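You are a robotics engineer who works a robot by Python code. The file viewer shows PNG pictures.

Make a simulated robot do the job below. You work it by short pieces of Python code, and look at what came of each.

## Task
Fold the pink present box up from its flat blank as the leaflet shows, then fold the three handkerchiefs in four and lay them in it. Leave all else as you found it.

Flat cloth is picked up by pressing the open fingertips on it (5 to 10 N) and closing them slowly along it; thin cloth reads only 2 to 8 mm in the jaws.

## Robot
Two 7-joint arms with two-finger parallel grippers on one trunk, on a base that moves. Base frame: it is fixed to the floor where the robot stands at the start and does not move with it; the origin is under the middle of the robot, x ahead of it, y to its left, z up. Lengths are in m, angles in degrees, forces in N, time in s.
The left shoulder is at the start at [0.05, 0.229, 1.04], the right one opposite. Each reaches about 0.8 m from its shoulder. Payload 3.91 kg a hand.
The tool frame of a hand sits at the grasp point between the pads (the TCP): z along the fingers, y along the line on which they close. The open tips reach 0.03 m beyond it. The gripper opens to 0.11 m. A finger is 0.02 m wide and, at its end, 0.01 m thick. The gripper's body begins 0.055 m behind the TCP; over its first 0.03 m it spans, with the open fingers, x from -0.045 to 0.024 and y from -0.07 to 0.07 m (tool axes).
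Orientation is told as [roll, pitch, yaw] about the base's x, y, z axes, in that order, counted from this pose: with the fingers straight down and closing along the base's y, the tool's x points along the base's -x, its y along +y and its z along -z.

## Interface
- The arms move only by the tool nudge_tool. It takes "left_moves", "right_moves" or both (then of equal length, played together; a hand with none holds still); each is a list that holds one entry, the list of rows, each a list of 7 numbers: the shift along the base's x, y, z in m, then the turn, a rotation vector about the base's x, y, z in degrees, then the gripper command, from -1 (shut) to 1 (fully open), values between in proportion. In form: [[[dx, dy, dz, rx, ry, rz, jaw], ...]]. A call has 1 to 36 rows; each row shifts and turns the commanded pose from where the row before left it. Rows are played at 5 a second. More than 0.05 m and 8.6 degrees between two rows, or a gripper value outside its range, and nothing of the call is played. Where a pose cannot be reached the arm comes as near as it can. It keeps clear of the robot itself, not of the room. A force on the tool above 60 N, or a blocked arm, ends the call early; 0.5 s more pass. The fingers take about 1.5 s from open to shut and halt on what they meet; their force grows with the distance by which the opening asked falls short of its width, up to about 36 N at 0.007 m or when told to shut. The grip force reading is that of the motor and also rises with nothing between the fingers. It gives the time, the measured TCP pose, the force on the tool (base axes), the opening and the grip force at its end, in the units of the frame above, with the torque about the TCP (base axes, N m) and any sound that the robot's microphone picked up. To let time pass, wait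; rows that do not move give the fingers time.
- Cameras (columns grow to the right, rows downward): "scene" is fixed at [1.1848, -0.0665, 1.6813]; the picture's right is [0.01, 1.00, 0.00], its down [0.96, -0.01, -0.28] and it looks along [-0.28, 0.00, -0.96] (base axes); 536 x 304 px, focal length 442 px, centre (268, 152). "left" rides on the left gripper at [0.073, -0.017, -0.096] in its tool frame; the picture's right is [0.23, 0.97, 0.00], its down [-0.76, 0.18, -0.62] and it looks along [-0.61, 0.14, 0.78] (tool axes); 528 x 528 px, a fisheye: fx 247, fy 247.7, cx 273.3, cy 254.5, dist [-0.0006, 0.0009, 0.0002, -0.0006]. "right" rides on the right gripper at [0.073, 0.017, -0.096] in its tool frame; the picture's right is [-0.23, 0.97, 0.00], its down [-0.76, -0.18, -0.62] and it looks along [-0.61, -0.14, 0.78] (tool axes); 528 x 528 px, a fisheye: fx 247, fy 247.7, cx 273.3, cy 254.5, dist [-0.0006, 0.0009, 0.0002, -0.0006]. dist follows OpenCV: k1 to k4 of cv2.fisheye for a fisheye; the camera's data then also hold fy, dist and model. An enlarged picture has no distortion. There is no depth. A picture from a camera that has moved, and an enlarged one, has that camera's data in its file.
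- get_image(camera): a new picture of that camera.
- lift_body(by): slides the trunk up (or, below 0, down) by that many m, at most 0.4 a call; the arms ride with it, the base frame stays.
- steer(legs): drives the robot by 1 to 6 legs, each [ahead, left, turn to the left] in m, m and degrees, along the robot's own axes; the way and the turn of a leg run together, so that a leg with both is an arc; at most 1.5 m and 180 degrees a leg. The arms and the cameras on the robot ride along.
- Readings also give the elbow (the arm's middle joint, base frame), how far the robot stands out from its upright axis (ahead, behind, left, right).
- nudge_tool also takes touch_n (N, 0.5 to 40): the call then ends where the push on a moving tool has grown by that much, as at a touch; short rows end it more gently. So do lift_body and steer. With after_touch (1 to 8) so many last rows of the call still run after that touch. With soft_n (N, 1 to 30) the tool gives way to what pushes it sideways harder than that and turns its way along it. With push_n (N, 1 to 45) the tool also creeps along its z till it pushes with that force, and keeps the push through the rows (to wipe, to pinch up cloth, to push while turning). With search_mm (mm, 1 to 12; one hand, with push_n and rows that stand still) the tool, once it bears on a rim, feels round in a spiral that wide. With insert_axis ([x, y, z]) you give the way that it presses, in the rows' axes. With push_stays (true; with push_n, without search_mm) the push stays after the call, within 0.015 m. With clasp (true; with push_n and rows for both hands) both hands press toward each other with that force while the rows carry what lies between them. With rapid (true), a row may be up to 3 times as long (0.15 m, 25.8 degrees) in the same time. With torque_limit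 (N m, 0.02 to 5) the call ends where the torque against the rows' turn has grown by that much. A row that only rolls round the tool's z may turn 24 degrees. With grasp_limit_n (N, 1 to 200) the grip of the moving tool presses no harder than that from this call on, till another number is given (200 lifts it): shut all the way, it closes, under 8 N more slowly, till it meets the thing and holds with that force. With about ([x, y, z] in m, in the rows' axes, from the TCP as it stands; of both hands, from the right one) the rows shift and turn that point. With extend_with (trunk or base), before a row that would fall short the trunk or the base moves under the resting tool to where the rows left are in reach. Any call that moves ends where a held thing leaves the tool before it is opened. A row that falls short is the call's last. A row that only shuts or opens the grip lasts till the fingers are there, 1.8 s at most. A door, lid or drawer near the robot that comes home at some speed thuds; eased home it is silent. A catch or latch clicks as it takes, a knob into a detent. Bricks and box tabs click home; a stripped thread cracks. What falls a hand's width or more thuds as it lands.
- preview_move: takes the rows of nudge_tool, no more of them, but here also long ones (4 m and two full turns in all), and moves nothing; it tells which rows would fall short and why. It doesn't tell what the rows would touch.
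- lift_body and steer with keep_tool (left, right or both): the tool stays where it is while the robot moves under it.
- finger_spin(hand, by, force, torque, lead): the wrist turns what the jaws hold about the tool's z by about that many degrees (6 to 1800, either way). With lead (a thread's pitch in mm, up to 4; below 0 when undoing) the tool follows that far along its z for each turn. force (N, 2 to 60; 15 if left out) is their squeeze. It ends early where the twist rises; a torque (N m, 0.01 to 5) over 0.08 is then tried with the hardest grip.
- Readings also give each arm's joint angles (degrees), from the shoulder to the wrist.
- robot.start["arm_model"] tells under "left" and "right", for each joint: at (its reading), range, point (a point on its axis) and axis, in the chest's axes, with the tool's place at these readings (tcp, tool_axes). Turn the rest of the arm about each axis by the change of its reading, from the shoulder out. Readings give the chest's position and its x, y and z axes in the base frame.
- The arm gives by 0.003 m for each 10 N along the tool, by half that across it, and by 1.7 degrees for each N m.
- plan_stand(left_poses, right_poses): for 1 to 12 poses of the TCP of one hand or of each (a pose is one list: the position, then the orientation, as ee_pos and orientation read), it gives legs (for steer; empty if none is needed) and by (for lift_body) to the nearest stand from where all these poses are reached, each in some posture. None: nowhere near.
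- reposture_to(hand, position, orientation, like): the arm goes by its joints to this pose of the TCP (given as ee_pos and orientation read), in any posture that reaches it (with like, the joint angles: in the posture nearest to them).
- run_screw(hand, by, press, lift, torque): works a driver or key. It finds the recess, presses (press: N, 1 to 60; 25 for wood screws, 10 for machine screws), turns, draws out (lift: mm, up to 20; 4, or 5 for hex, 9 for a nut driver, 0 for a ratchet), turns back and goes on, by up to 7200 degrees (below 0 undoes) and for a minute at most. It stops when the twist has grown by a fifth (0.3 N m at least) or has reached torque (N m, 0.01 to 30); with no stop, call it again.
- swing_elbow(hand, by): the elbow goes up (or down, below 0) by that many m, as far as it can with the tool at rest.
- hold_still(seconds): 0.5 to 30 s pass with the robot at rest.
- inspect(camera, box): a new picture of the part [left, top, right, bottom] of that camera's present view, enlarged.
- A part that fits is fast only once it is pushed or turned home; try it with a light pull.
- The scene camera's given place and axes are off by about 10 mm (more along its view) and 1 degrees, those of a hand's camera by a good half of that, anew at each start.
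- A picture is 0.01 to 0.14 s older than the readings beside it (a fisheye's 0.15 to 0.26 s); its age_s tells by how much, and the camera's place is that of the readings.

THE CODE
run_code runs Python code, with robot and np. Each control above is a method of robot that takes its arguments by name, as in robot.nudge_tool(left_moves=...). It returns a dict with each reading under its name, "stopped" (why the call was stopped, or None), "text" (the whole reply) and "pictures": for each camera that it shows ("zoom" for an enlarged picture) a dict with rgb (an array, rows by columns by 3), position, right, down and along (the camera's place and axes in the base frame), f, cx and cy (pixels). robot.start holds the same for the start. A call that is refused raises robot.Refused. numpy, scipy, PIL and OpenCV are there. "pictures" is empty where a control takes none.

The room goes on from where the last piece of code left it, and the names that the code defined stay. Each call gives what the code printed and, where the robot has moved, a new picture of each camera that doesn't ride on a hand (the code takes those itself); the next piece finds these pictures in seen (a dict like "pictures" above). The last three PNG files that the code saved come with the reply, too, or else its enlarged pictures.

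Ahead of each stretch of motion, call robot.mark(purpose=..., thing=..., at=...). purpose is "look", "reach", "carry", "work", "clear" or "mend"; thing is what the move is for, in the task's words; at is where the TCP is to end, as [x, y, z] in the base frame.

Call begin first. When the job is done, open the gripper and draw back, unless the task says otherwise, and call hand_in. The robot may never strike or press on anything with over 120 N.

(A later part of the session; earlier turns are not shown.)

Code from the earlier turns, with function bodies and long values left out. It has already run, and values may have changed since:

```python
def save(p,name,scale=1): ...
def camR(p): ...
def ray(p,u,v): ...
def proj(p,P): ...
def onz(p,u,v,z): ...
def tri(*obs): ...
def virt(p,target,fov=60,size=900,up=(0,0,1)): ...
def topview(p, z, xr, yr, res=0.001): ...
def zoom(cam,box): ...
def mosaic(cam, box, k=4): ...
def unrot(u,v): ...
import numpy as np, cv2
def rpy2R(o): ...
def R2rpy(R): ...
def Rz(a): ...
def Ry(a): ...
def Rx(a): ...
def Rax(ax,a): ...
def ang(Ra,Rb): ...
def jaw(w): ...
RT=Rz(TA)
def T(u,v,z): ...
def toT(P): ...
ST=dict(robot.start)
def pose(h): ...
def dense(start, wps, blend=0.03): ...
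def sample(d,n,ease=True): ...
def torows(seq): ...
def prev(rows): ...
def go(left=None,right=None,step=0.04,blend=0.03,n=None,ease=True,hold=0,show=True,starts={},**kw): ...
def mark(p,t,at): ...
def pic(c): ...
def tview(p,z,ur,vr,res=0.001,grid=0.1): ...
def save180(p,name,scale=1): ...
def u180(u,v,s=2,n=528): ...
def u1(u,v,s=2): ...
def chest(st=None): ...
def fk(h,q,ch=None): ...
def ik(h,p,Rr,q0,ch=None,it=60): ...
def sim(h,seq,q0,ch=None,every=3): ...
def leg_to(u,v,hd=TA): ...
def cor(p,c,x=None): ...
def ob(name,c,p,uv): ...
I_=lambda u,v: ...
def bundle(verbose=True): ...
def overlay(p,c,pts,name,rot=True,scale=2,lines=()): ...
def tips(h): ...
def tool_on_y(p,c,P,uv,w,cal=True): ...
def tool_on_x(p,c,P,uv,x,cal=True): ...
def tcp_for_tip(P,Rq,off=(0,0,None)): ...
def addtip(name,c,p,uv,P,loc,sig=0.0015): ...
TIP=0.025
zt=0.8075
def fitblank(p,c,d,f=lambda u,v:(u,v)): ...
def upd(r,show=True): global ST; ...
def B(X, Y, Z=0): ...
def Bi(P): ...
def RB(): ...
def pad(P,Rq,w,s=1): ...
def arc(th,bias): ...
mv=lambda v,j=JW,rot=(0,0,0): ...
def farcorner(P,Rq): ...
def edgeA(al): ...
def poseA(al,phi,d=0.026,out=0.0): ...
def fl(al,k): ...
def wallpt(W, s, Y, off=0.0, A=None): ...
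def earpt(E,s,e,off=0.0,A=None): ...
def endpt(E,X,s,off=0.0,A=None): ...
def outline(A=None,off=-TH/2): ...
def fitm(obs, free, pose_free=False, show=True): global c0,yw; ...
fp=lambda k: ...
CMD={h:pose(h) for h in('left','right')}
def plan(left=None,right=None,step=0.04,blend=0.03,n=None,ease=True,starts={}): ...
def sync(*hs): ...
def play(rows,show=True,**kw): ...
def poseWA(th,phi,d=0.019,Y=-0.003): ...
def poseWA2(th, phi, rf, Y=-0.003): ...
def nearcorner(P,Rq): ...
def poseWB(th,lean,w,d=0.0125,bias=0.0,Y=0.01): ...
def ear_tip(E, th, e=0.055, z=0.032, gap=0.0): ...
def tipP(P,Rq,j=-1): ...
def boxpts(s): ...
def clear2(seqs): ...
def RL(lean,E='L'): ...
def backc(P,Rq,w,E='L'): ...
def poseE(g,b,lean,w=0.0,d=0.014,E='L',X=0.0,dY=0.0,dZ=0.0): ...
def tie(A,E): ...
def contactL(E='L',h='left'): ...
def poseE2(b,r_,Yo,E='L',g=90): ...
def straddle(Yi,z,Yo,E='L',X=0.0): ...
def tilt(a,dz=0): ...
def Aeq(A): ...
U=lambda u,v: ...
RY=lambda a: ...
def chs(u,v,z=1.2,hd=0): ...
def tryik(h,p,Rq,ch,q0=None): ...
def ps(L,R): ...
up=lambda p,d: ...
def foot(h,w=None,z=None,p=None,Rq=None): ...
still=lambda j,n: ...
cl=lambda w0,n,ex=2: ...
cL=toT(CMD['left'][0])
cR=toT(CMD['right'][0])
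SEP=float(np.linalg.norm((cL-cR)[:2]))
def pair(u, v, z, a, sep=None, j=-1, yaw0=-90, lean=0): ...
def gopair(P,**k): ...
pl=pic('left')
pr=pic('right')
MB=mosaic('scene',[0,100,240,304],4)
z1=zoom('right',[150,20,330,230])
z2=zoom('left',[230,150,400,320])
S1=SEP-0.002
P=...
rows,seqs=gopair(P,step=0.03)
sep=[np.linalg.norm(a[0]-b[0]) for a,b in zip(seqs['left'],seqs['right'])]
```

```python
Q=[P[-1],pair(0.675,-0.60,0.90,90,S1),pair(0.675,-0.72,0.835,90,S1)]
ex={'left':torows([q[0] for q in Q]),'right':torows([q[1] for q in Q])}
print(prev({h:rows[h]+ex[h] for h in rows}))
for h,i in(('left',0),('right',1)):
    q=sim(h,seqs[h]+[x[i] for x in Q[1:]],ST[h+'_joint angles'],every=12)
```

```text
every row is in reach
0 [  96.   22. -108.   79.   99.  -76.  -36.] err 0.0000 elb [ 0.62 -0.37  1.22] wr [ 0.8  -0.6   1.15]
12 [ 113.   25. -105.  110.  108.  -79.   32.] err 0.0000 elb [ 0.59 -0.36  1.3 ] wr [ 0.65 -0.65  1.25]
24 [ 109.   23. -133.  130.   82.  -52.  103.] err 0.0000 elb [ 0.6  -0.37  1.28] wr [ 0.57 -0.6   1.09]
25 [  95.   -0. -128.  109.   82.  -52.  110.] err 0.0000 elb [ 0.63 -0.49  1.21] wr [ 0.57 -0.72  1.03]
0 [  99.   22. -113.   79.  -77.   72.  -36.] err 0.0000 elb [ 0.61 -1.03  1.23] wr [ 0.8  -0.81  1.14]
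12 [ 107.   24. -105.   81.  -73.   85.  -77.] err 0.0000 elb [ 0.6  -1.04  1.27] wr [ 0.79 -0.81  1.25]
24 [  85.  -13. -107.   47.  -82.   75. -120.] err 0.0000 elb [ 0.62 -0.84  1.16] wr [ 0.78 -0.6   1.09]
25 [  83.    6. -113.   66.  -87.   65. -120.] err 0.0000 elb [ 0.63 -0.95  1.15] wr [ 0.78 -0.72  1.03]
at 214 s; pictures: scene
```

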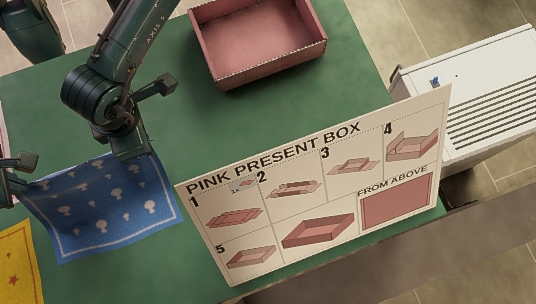

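```python
mark('carry','blue handkerchief',P[-1][1][0])
r=play(rows)
pl=pic('left'); pr=pic('right'); save180(pl,'b.png',2); save180(pr,'c.png',2); MB=mosaic('scene',[0,0,240,200],4); save(MB,'a.png')
```

```text
t 218.6 stopped: None
  left T [ 0.5698 -0.7596  1.062 ] ori [-0.2, 0.3, 20.3] F [-0.1  0.1 -0.1] M [-0.02 -0.   -0.02] w 0.0018 g 35.6 q [ 121    3 -105  110  117  -69   98]
  right T [ 0.7806 -0.7599  1.0622] ori [0.0, -0.1, 20.5] F [-0.2  0.2 -0.1] M [-0.03 -0.03 -0.04] w 0.0018 g 36.1 q [ 104   18 -101   80  -76   86 -120]
  cmd-meas mm {'left': [-0.5, -0.4, 0.0], 'right': [0.1, -0.1, -0.2]}
at 219 s; pictures: scene, b.png, c.png, a.png
```

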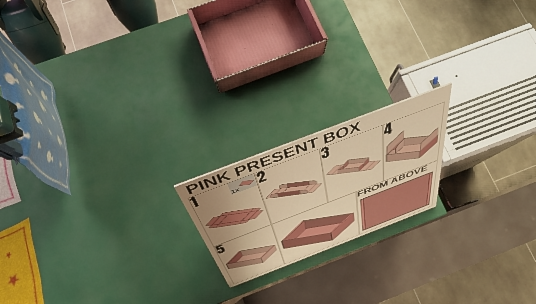

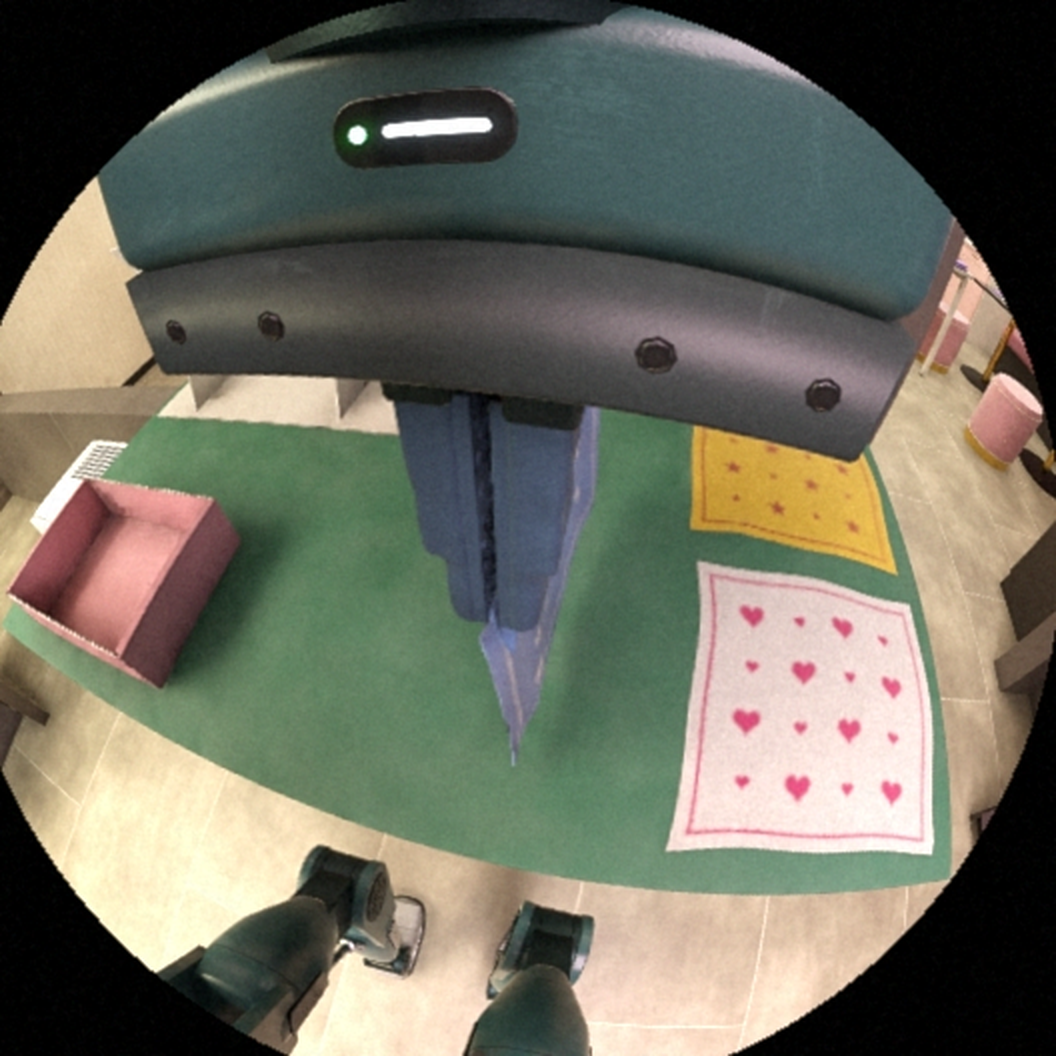

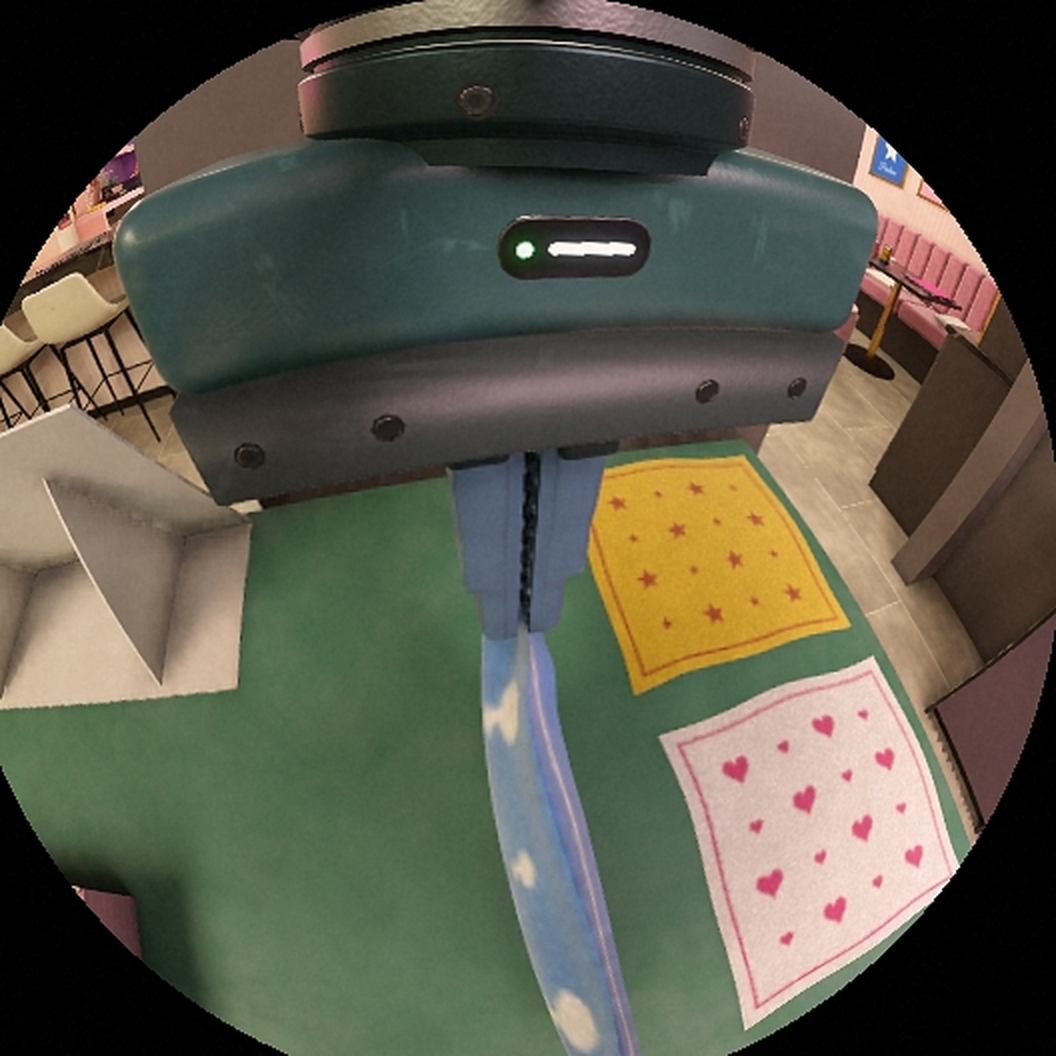

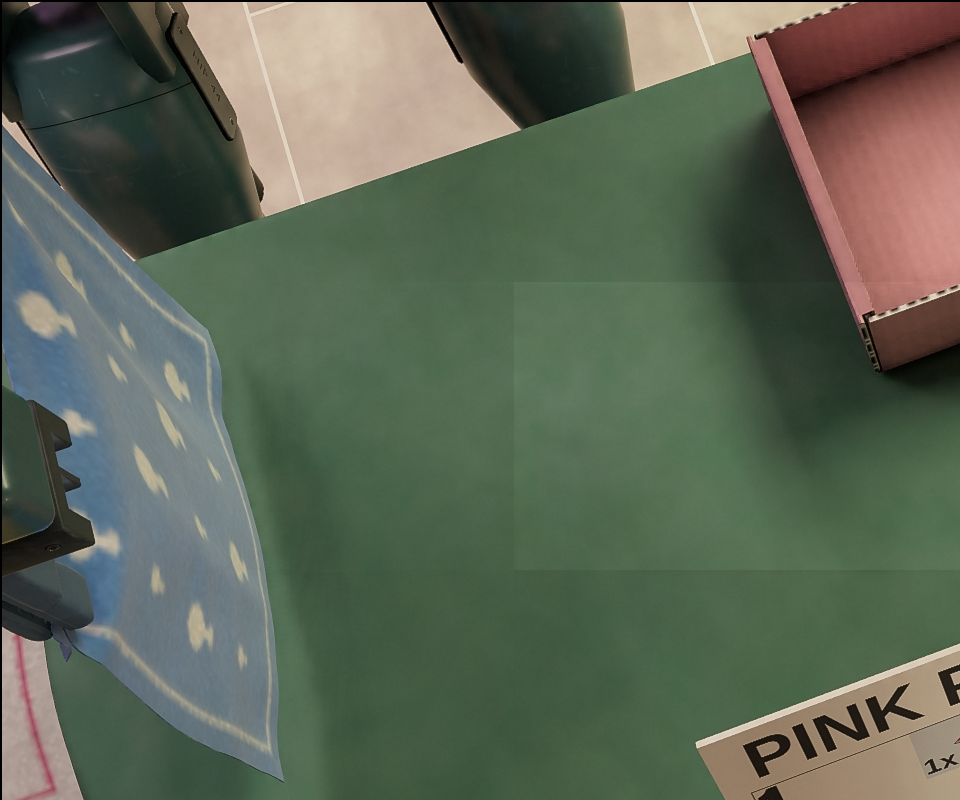

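```python
qL,qR=cor(pl,'left'),cor(pr,'right'); zz=zt+0.002
X,e=tri((cor(MB,'scene'),207,328),(qL,*u180(514,766))); print('bottom near corner',toT(X)-[0,0,zt],e)
CL={}
for k,a in dict(wFL=(697,562),wFR=(910,603),wNR=(933,853),wNL=(667,851),yNL=(691,528),yNR=(897,573)).items(): CL[k]=toT(onz(qL,*u180(*a),zz)); print('L',k,CL[k].round(4))
for k,a in dict(yNL=(636,695),yNR=(850,626),yFR=(745,456),wFL=(659,735),wFR=(874,656),wNL=(746,1030)).items(): print('R',k,toT(onz(qR,*u180(*a),zz)).round(4))
for z in(0.01,0.02): print(toT(onz(cor(MB,'scene'),284,781,zt+z)),toT(onz(cor(MB,'scene'),250,520,zt+z)))
```

```text
bottom near corner [ 0.5641 -0.7608  0.0177] [0.0043 0.0043]
L wFL [ 0.7754 -0.8868  0.8095]
L wFR [ 0.7755 -1.1361  0.8095]
L wNR [ 0.5244 -1.1298  0.8095]
L wNL [ 0.5269 -0.8803  0.8095]
L yNL [ 0.8147 -0.881   0.8095]
L yNR [ 0.8119 -1.1272  0.8095]
R yNL [ 0.8115 -0.87    0.8095]
R yNR [ 0.8068 -1.11    0.8095]
R yFR [ 1.0491 -1.1182  0.8095]
R wFL [ 0.7747 -0.8765  0.8095]
R wFR [ 0.7683 -1.1199  0.8095]
R wNL [ 0.5256 -0.8699  0.8095]
[ 0.8044 -0.7802  0.8175] [ 0.6684 -0.7637  0.8175]
[ 0.8076 -0.7764  0.8275] [ 0.6732 -0.7602  0.8275]
at 219 s; pictures: none, as the robot has not moved
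```

```python
P=[pair(0.675,-0.748,1.04,90,S1),pair(0.675,-0.668,0.968,90,S1),pair(0.675,-0.597,0.9025,90,S1)]
rows,seqs=gopair(P,step=0.022); print(len(rows['left']),prev(rows))
mark('work','blue handkerchief: first fold',P[-1][1][0])
r=play(rows)
pl=pic('left'); pr=pic('right'); save180(pl,'b.png',2); save180(pr,'c.png',2); MB=mosaic('scene',[0,0,240,200],4); save(MB,'a.png')
```

```text
13 every row is in reach
t 222.6 stopped: None
  left T [ 0.5691 -0.5964  0.9024] ori [0.1, 0.2, 20.6] F [ 0.1 -0.3  0.1] M [ 0.04 -0.   -0.02] w 0.0018 g 36.1 q [ 106   27 -129  130   81  -57  101]
  right T [ 0.7807 -0.5965  0.903 ] ori [-0.1, -0.1, 20.6] F [-0.4 -0.  -0.1] M [-0.02 -0.05 -0.04] w 0.0018 g 36.3 q [  86  -14 -107   46  -82   75 -121]
  cmd-meas mm {'left': [0.1, -0.6, 0.1], 'right': [-0.0, -0.5, -0.5]}
at 223 s; pictures: scene, b.png, c.png, a.png
```

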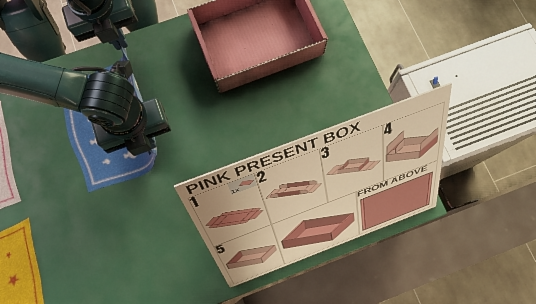

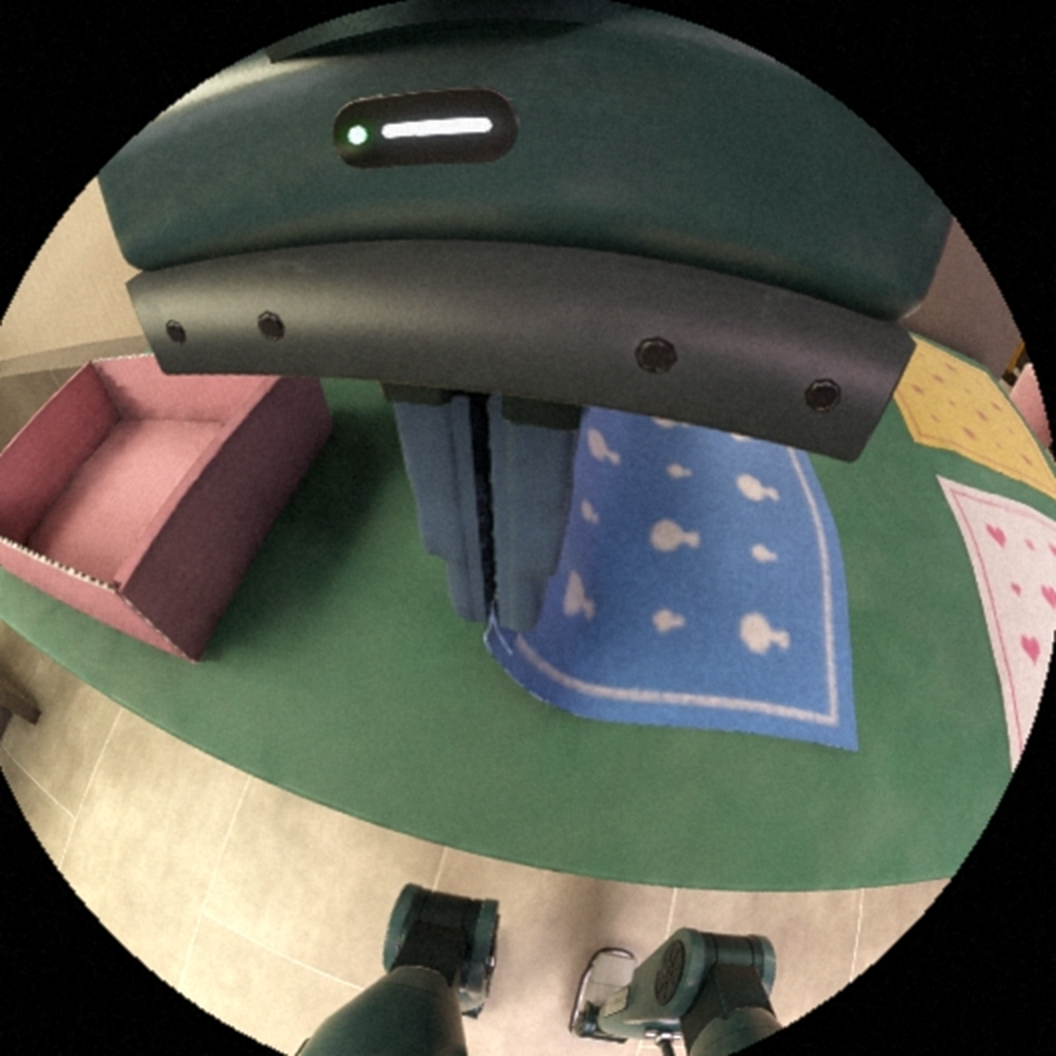

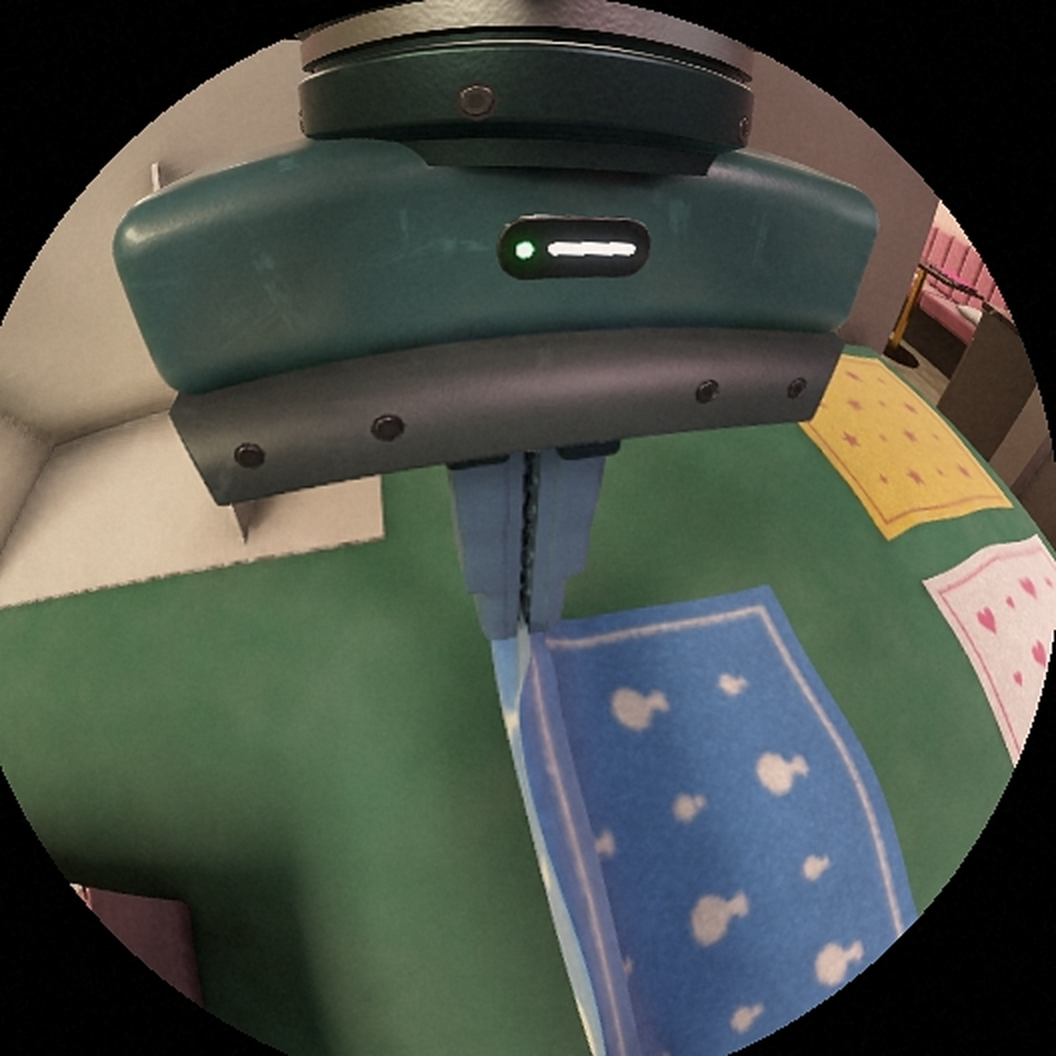

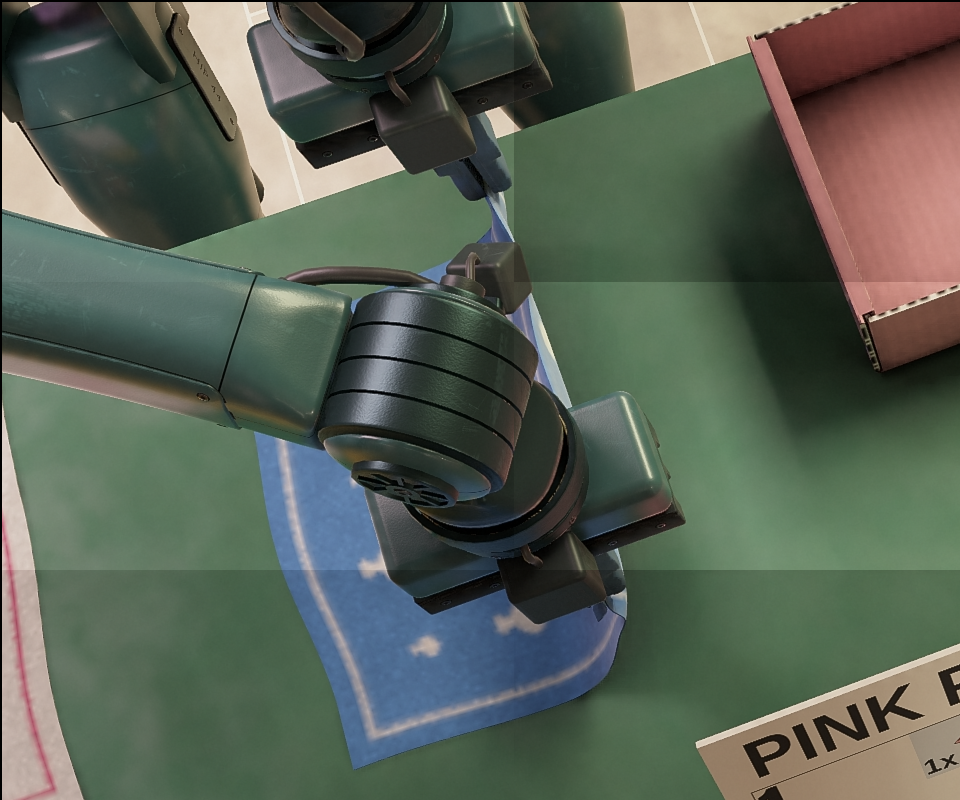

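```python
qL,qR=cor(pl,'left'),cor(pr,'right')
for a in((857,750),(846,600),(815,470),(600,720)): print('L',toT(onz(qL,*u180(*a),zz)).round(4))
for a in((770,585),(860,750),(915,915),(570,618)): print('R',toT(onz(qR,*u180(*a),zz)).round(4))
for a in((353,768),(283,575),(256,440),(560,708)): print('S',toT(onz(cor(MB,'scene'),*a,zz)).round(4))
z2=zoom('left',[230,160,320,250]); save180(z2,'a.png',1.6); z3=zoom('scene',[120,125,174,165]); save(z3,'b.png',1.8)
```

```text
L [ 0.5621 -0.7566  0.8095]
L [ 0.6421 -0.7593  0.8095]
L [ 0.7399 -0.7577  0.8095]
L [ 0.5616 -0.6366  0.8095]
R [ 0.7998 -0.7447  0.8095]
R [ 0.6991 -0.7493  0.8095]
R [ 0.6066 -0.7465  0.8095]
R [ 0.8086 -0.6315  0.8095]
S [ 0.8077 -0.7498  0.8095]
S [ 0.6991 -0.758   0.8095]
S [ 0.6232 -0.7533  0.8095]
S [ 0.8152 -0.6461  0.8095]
at 223 s; pictures: a.png, b.png
```

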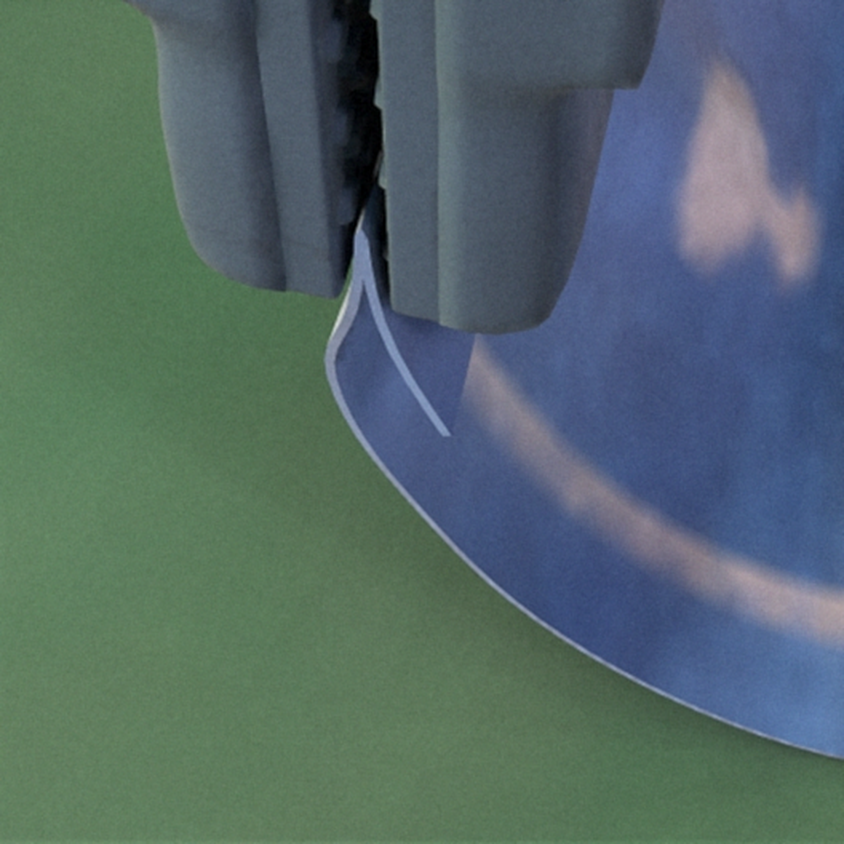

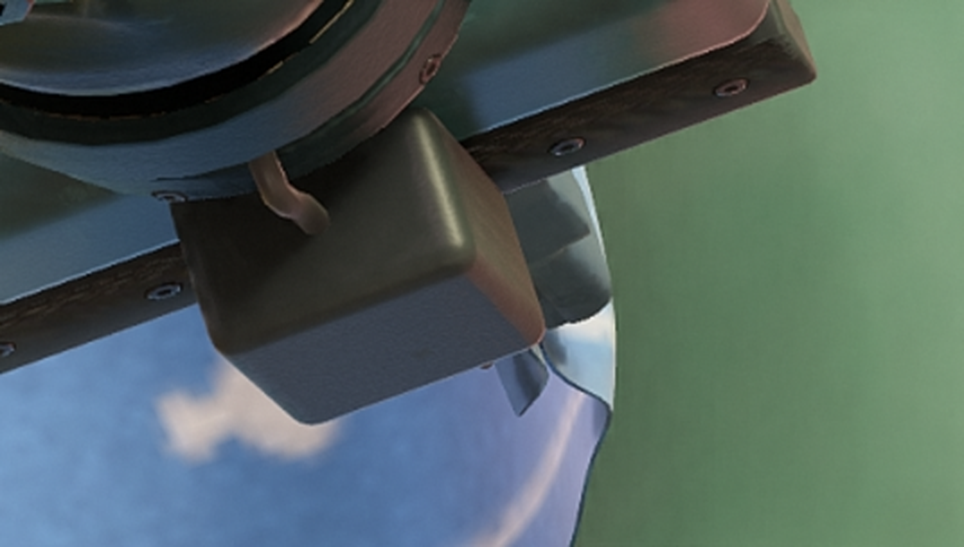

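```python
def nullscan(h,p,Rq,q0,ch=None,steps=12,d=6):
    q,e=ik(h,p,Rq,q0,ch,it=200); out=[(q,e)]
    for sg in(-1,1):
        qq=q.copy(); last=None
        for k in range(steps):
            P,R_,pts,axs=fk(h,qq,ch); J=np.r_[np.cross(axs,P-pts).T,axs.T]; n=np.linalg.svd(J)[2][-1]
            if last is None: n=n*sg*np.sign(n[2])
            elif n@last<0: n=-n
            last=n; qq,e=ik(h,p,Rq,qq+d*2*n,ch,it=100)
            if e>1e-3: break
            out.append((qq.copy(),e))
    out.sort(key=lambda t:fk(h,t[0],ch)[2][3][2])
    for q,e in out[::2]: print('   ',q.round(0),round(e,4),'elb',toT(fk(h,q,ch)[2][3]).round(2))
print('right near corner'); nullscan('right',T(0.59,-0.742,0.835),RY(-90),ST['right_joint angles'])
print('right high'); nullscan('right',T(0.59,-0.742,1.06),RY(-90),ST['right_joint angles'])
print('right mid'); nullscan('right',T(0.75,-0.742,0.90),RY(-90),ST['right_joint angles'])
```

```text
right near corner
    [  22.   12.  -52.  113. -153.  115.  -29.] 0.0 elb [ 0.45 -0.98  0.91]
    [  27.   16.  -58.  113. -146.  112.  -23.] 0.0 elb [ 0.47 -1.    0.93]
    [  38.   21.  -70.  113. -135.  104.  -13.] 0.0 elb [ 0.51 -1.03  0.97]
    [  51.   24.  -83.  113. -126.   95.   -5.] 0.0 elb [ 0.55 -1.04  1.01]
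    [  64.   24.  -97.  113. -119.   84.    2.] 0.0 elb [ 0.58 -1.04  1.06]
    [  77.   21. -110.  113. -112.   73.    7.] 0.0 elb [ 0.61 -1.03  1.12]
    [  89.   15. -123.  113. -105.   60.   12.] 0.0 elb [ 0.62 -1.    1.18]
    [ 100.    7. -135.  113.  -98.   46.   16.] 0.0 elb [ 0.63 -0.95  1.23]
    [ 109.   -4. -145.  113.  -90.   31.   17.] 0.0 elb [ 0.62 -0.9   1.28]
    [ 111.   -7. -147.  113.  -88.   28.   17.] 0.0 elb [ 0.61 -0.88  1.29]
    [ 111.   -7. -147.  113.  -88.   28.   17.] 0.0 elb [ 0.61 -0.88  1.29]
    [ 111.   -7. -147.  113.  -88.   28.   17.] 0.0 elb [ 0.61 -0.88  1.29]
    [ 111.   -7. -147.  113.  -88.   28.   17.] 0.0 elb [ 0.61 -0.88  1.29]
right high
    [ 75.  19. -64. 121. -92. 115.   9.] 0.0 elb [ 0.61 -1.01  1.12]
    [ 75.  19. -64. 121. -92. 115.   9.] 0.0 elb [ 0.61 -1.01  1.12]
    [ 75.  19. -64. 121. -92. 115.   9.] 0.0 elb [ 0.61 -1.01  1.12]
    [ 77.  19. -66. 121. -91. 113.   9.] 0.0 elb [ 0.61 -1.02  1.13]
    [ 90.  23. -78. 121. -84. 100.   8.] 0.0 elb [ 0.61 -1.04  1.2 ]
    [103.  24. -91. 121. -78.  87.   6.] 0.0 elb [ 0.6  -1.04  1.26]
    [ 117.   23. -104.  121.  -70.   75.    3.] 0.0 elb [ 0.59 -1.03  1.32]
    [ 129.   18. -116.  121.  -61.   63.   -3.] 0.0 elb [ 0.56 -1.01  1.38]
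    [ 140.   12. -127.  121.  -50.   53.  -11.] 0.0 elb [ 0.53 -0.98  1.42]
    [ 149.    5. -135.  121.  -36.   45.  -23.] 0.0 elb [ 0.49 -0.94  1.45]
    [ 156.   -3. -141.  121.  -21.   40.  -36.] 0.0 elb [ 0.46 -0.9   1.47]
    [ 161.  -10. -145.  121.   -5.   38.  -51.] 0.0 elb [ 0.44 -0.87  1.48]
    [ 163.  -13. -147.  121.    2.   38.  -56.] 0.0 elb [ 0.43 -0.85  1.48]
right mid
    [  43.    2.  -41.   84. -149.  115.  -45.] 0.0 elb [ 0.55 -0.93  0.98]
    [  45.    5.  -44.   84. -144.  113.  -42.] 0.0 elb [ 0.55 -0.94  0.99]
    [  53.   11.  -57.   84. -130.  106.  -34.] 0.0 elb [ 0.57 -0.98  1.02]
    [  63.   16.  -71.   84. -117.   97.  -28.] 0.0 elb [ 0.59 -1.    1.06]
    [  73.   18.  -86.   84. -106.   88.  -24.] 0.0 elb [ 0.61 -1.01  1.11]
    [  84.   17. -101.   84.  -95.   77.  -22.] 0.0 elb [ 0.62 -1.    1.16]
    [  94.   14. -115.   84.  -83.   67.  -22.] 0.0 elb [ 0.63 -0.99  1.21]
    [ 103.    9. -129.   84.  -70.   56.  -25.] 0.0 elb [ 0.62 -0.96  1.25]
    [ 110.    2. -141.   84.  -55.   47.  -31.] 0.0 elb [ 0.62 -0.93  1.29]
    [ 113.   -3. -147.   84.  -45.   43.  -36.] 0.0 elb [ 0.61 -0.91  1.3 ]
    [ 113.   -3. -147.   84.  -45.   43.  -36.] 0.0 elb [ 0.61 -0.91  1.3 ]
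    [ 113.   -3. -147.   84.  -45.   43.  -36.] 0.0 elb [ 0.61 -0.91  1.3 ]
    [ 113.   -3. -147.   84.  -45.   43.  -36.] 0.0 elb [ 0.61 -0.91  1.3 ]
at 223 s; pictures: none, as the robot has not moved
```

```python
ZT=zt+TIP
eL,eR=-0.7566,-0.7455
path=[(0.125,0.066,0.3),(0.08,0.047,0.7),(0.048,0.028,1),(0.030,0.018,1)]
wl=[(T(0.5695+0.007*k,eL+x,ZT+h),RY(0),-1) for x,h,k in path]; wr=[(T(0.7805+0.007*k,eR+x+0.002*k,ZT+h),RY(0),-1) for x,h,k in path]
rows,seqs=plan(wl,wr,step=0.016); print(len(rows['left']),prev(rows))
mark('work','blue handkerchief: first fold',wr[-1][0])
r=play(rows)
zl=zoom('left',[150,110,370,330]); zr=zoom('right',[130,70,400,340])
save180(zl,'b.png',1.6); save180(zr,'c.png',1.6); MB=mosaic('scene',[30,30,190,210],5); save(MB,'a.png')
```

```text
11 every row is in reach
t 225.3 stopped: None
  left T [ 0.5764 -0.7265  0.8504] ori [0.0, 0.3, 20.7] F [-0.  -0.1  0. ] M [ 0.02  0.   -0.02] w 0.0018 g 36.7 q [  93    2 -122  108   83  -58  107]
  right T [ 0.787  -0.7139  0.8513] ori [-0.1, -0.3, 20.6] F [-0.   0.5  0. ] M [-0.07  0.02 -0.03] w 0.0018 g 36.1 q [  84    6 -111   65  -86   68 -120]
  cmd-meas mm {'left': [0.1, -0.1, 0.1], 'right': [0.5, 0.4, -0.8]}
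at 225 s; pictures: scene, b.png, c.png, a.png
```

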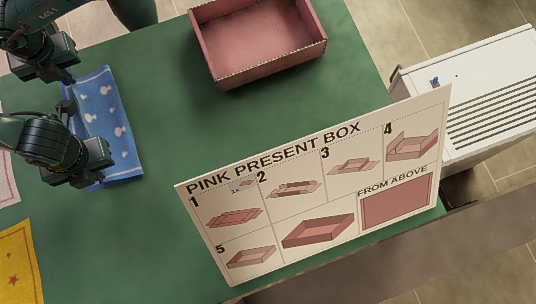

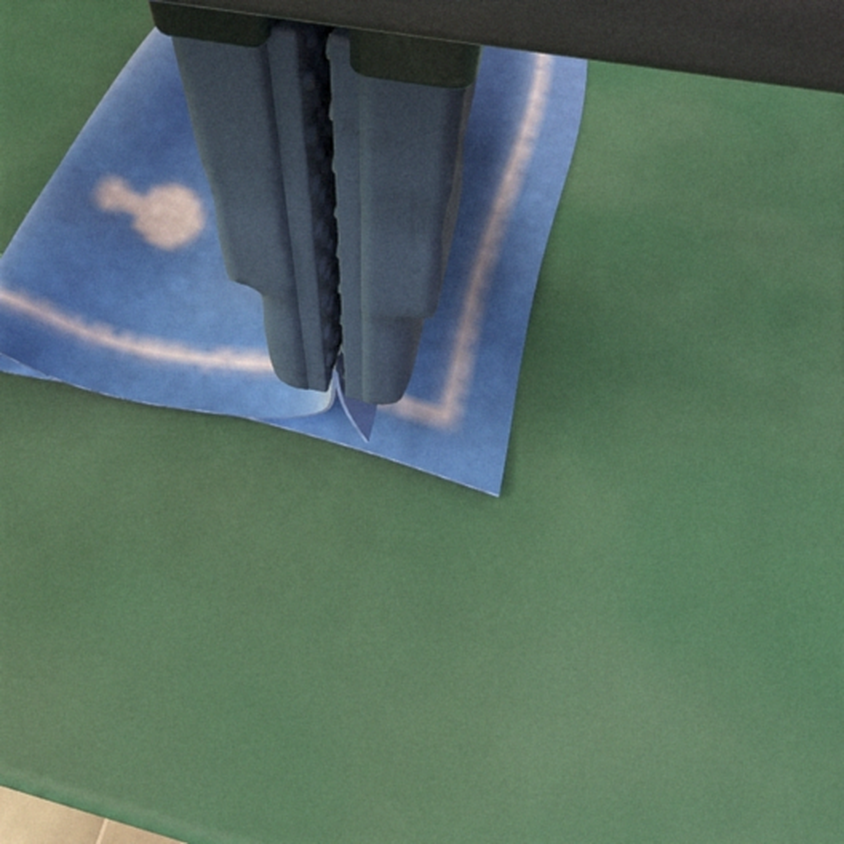

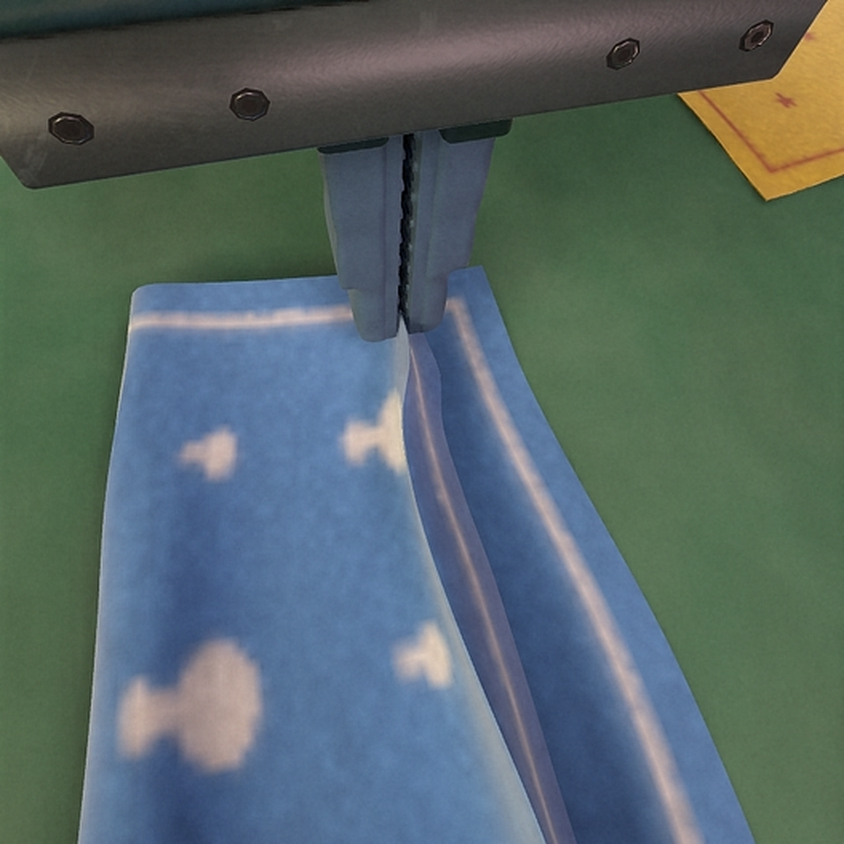

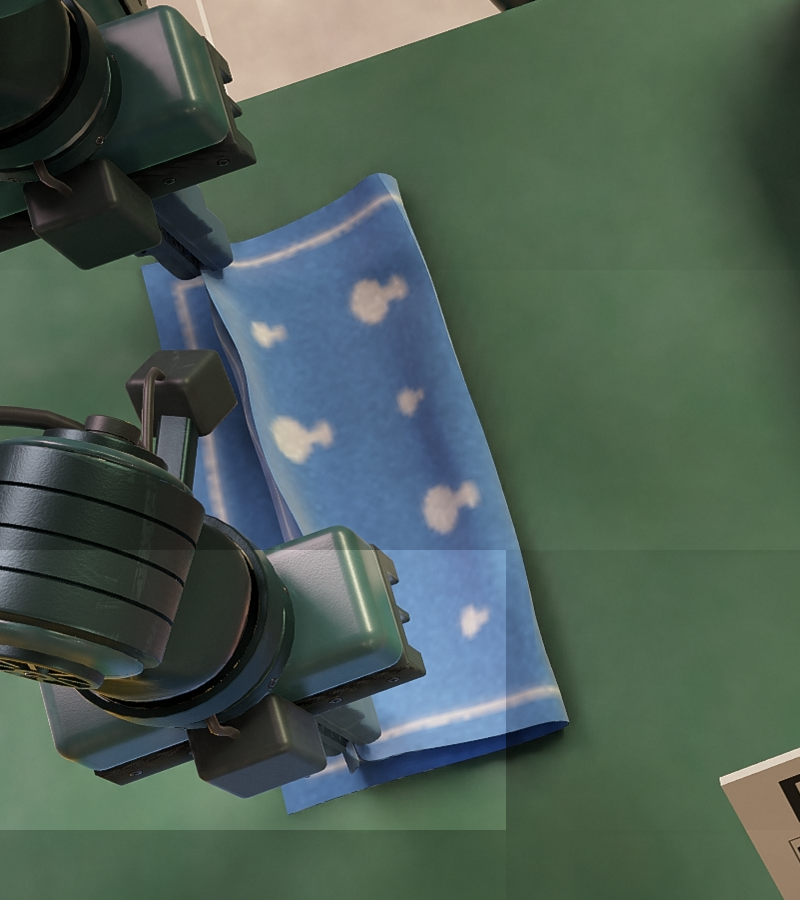

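```python
wl=[(T(0.5765,eL+0.0335,ZT+0.011),RY(0),-1),(T(0.5765,eL+0.036,ZT+0.005),RY(0),-1)]
wr=[(T(0.789,eR+0.0355,ZT+0.011),RY(0),-1),(T(0.790,eR+0.038,ZT+0.005),RY(0),-1)]
rows={'left':torows([(*CMD['left'],-1)]+wl),'right':torows([(*CMD['right'],-1)]+wr)}
mark('work','blue handkerchief: first fold',wr[-1][0])
r=play(rows)
zl=zoom('left',[150,110,370,330]); zr=zoom('right',[130,70,400,340])
save180(zl,'b.png',1.6); save180(zr,'c.png',1.6); MB=mosaic('scene',[30,30,190,210],5); save(MB,'a.png')
```

```text
t 225.9 stopped: None
  left T [ 0.5766 -0.7202  0.8367] ori [0.1, 0.3, 20.6] F [ 0.1 -0.   0.1] M [ 0.01 -0.03 -0.02] w 0.0018 g 36.1 q [  92    3 -124  108   81  -57  107]
  right T [ 0.7889 -0.7078  0.838 ] ori [-0.1, -0.3, 20.6] F [-0.8  0.1  0.9] M [-0.04 -0.03 -0.03] w 0.0018 g 36.1 q [  82    4 -112   62  -87   67 -121]
  cmd-meas mm {'left': [-0.1, -0.4, 0.8], 'right': [1.1, 0.3, -0.5]}
at 226 s; pictures: scene, b.png, c.png, a.png
```

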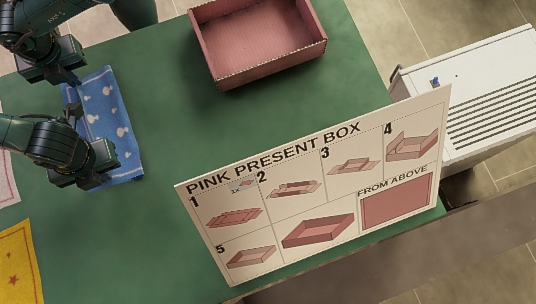

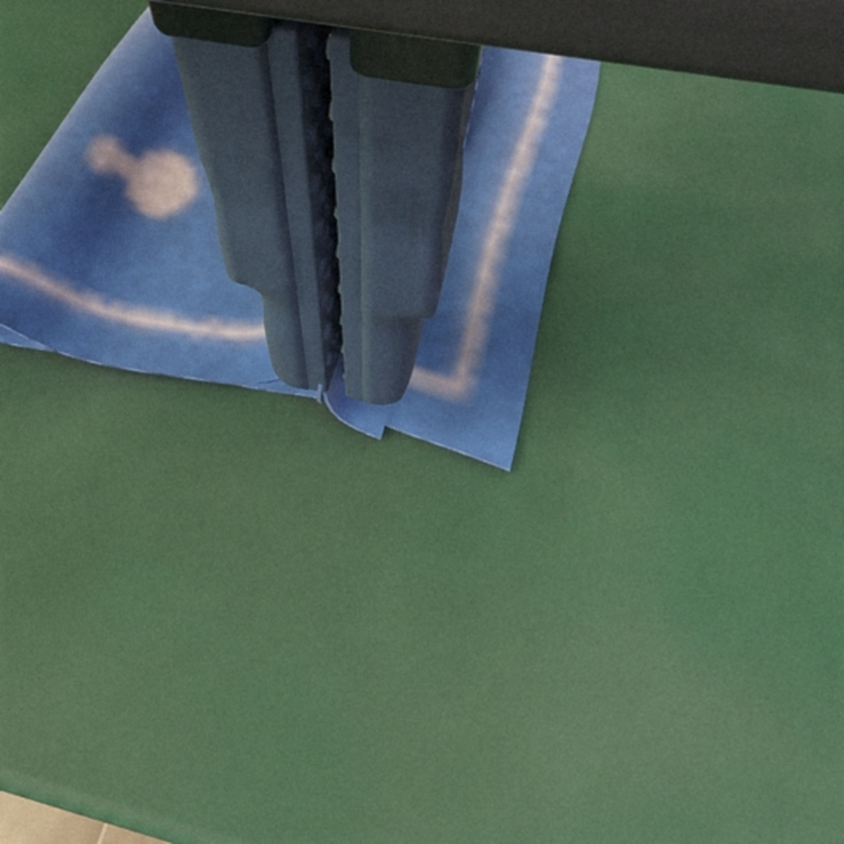

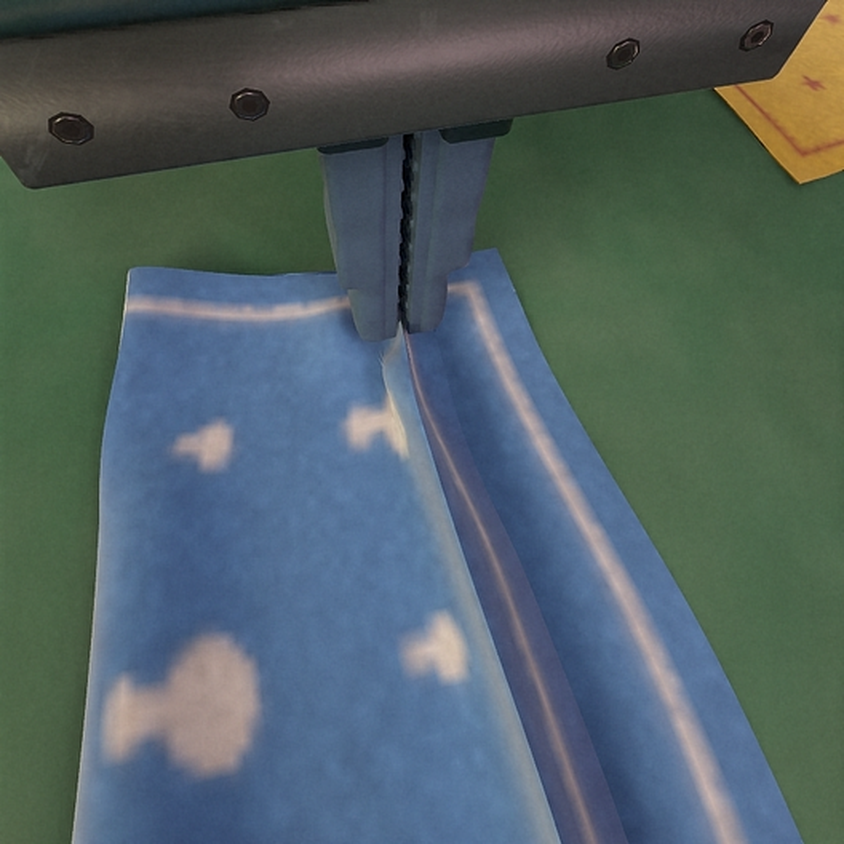

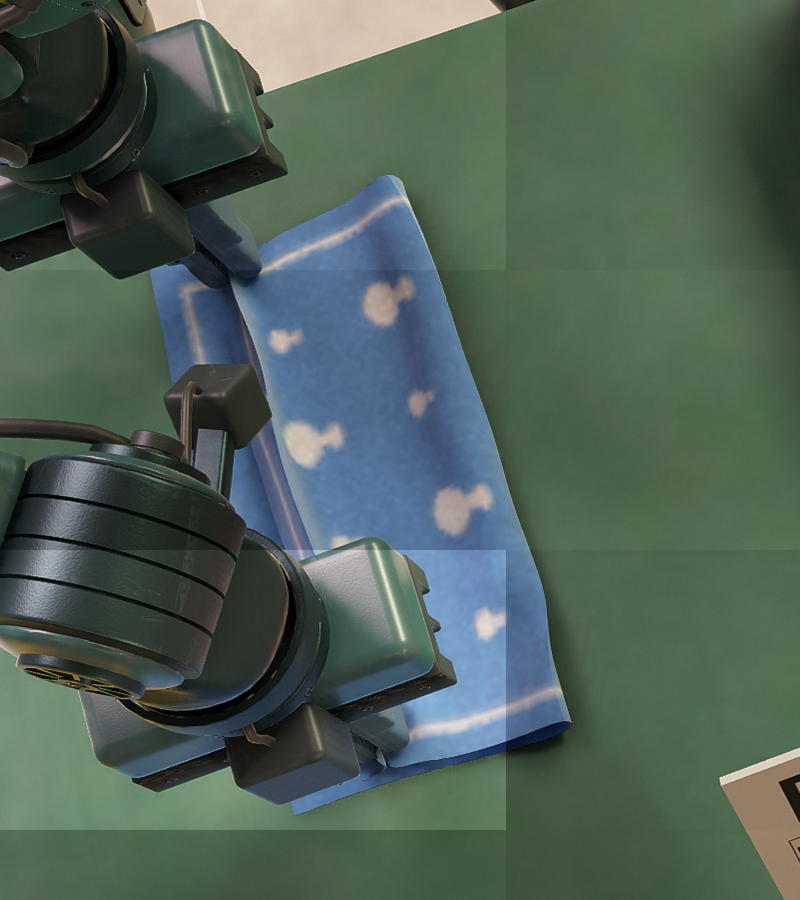

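```python
def spread(w1,dv,n=4,pre=2,w0=0.002,d=(0,-1,0)):
    d=RT@np.array(d,float)
    return still(-1,pre)+[[*map(float,d*dv/n),0,0,0,float(jaw(w0+(w1-w0)*(i+1)/n))] for i in range(n)]
mark('work','blue handkerchief: smooth the first fold',T(0.789,-0.72,0.836))
r=play({'left':spread(0.020,0.0115),'right':spread(0.022,0.0125)},push_n=2.5)
zl=zoom('left',[150,110,370,330]); zr=zoom('right',[130,70,400,340])
save180(zl,'b.png',1.6); save180(zr,'c.png',1.6); MB=mosaic('scene',[30,30,190,210],5); save(MB,'a.png')
```

```text
t 227.6 stopped: None
  left T [ 0.5765 -0.7323  0.8359] ori [0.1, 0.2, 20.6] F [-0.2 -0.2  0. ] M [ 0.03 -0.03 -0.01] w 0.0198 g 0.1 q [  91    1 -123  106   81  -58  107]
  right T [ 0.7902 -0.7202  0.8359] ori [0.0, -0.3, 20.5] F [-0.3  0.5  0.6] M [-0.05 -0.04  0.  ] w 0.0223 g 0.0 q [  82    6 -112   63  -87   66 -122]
  cmd-meas mm {'left': [0.0, 0.0, 0.0], 'right': [0.0, 0.0, 0.0]}
at 228 s; pictures: scene, b.png, c.png, a.png
```

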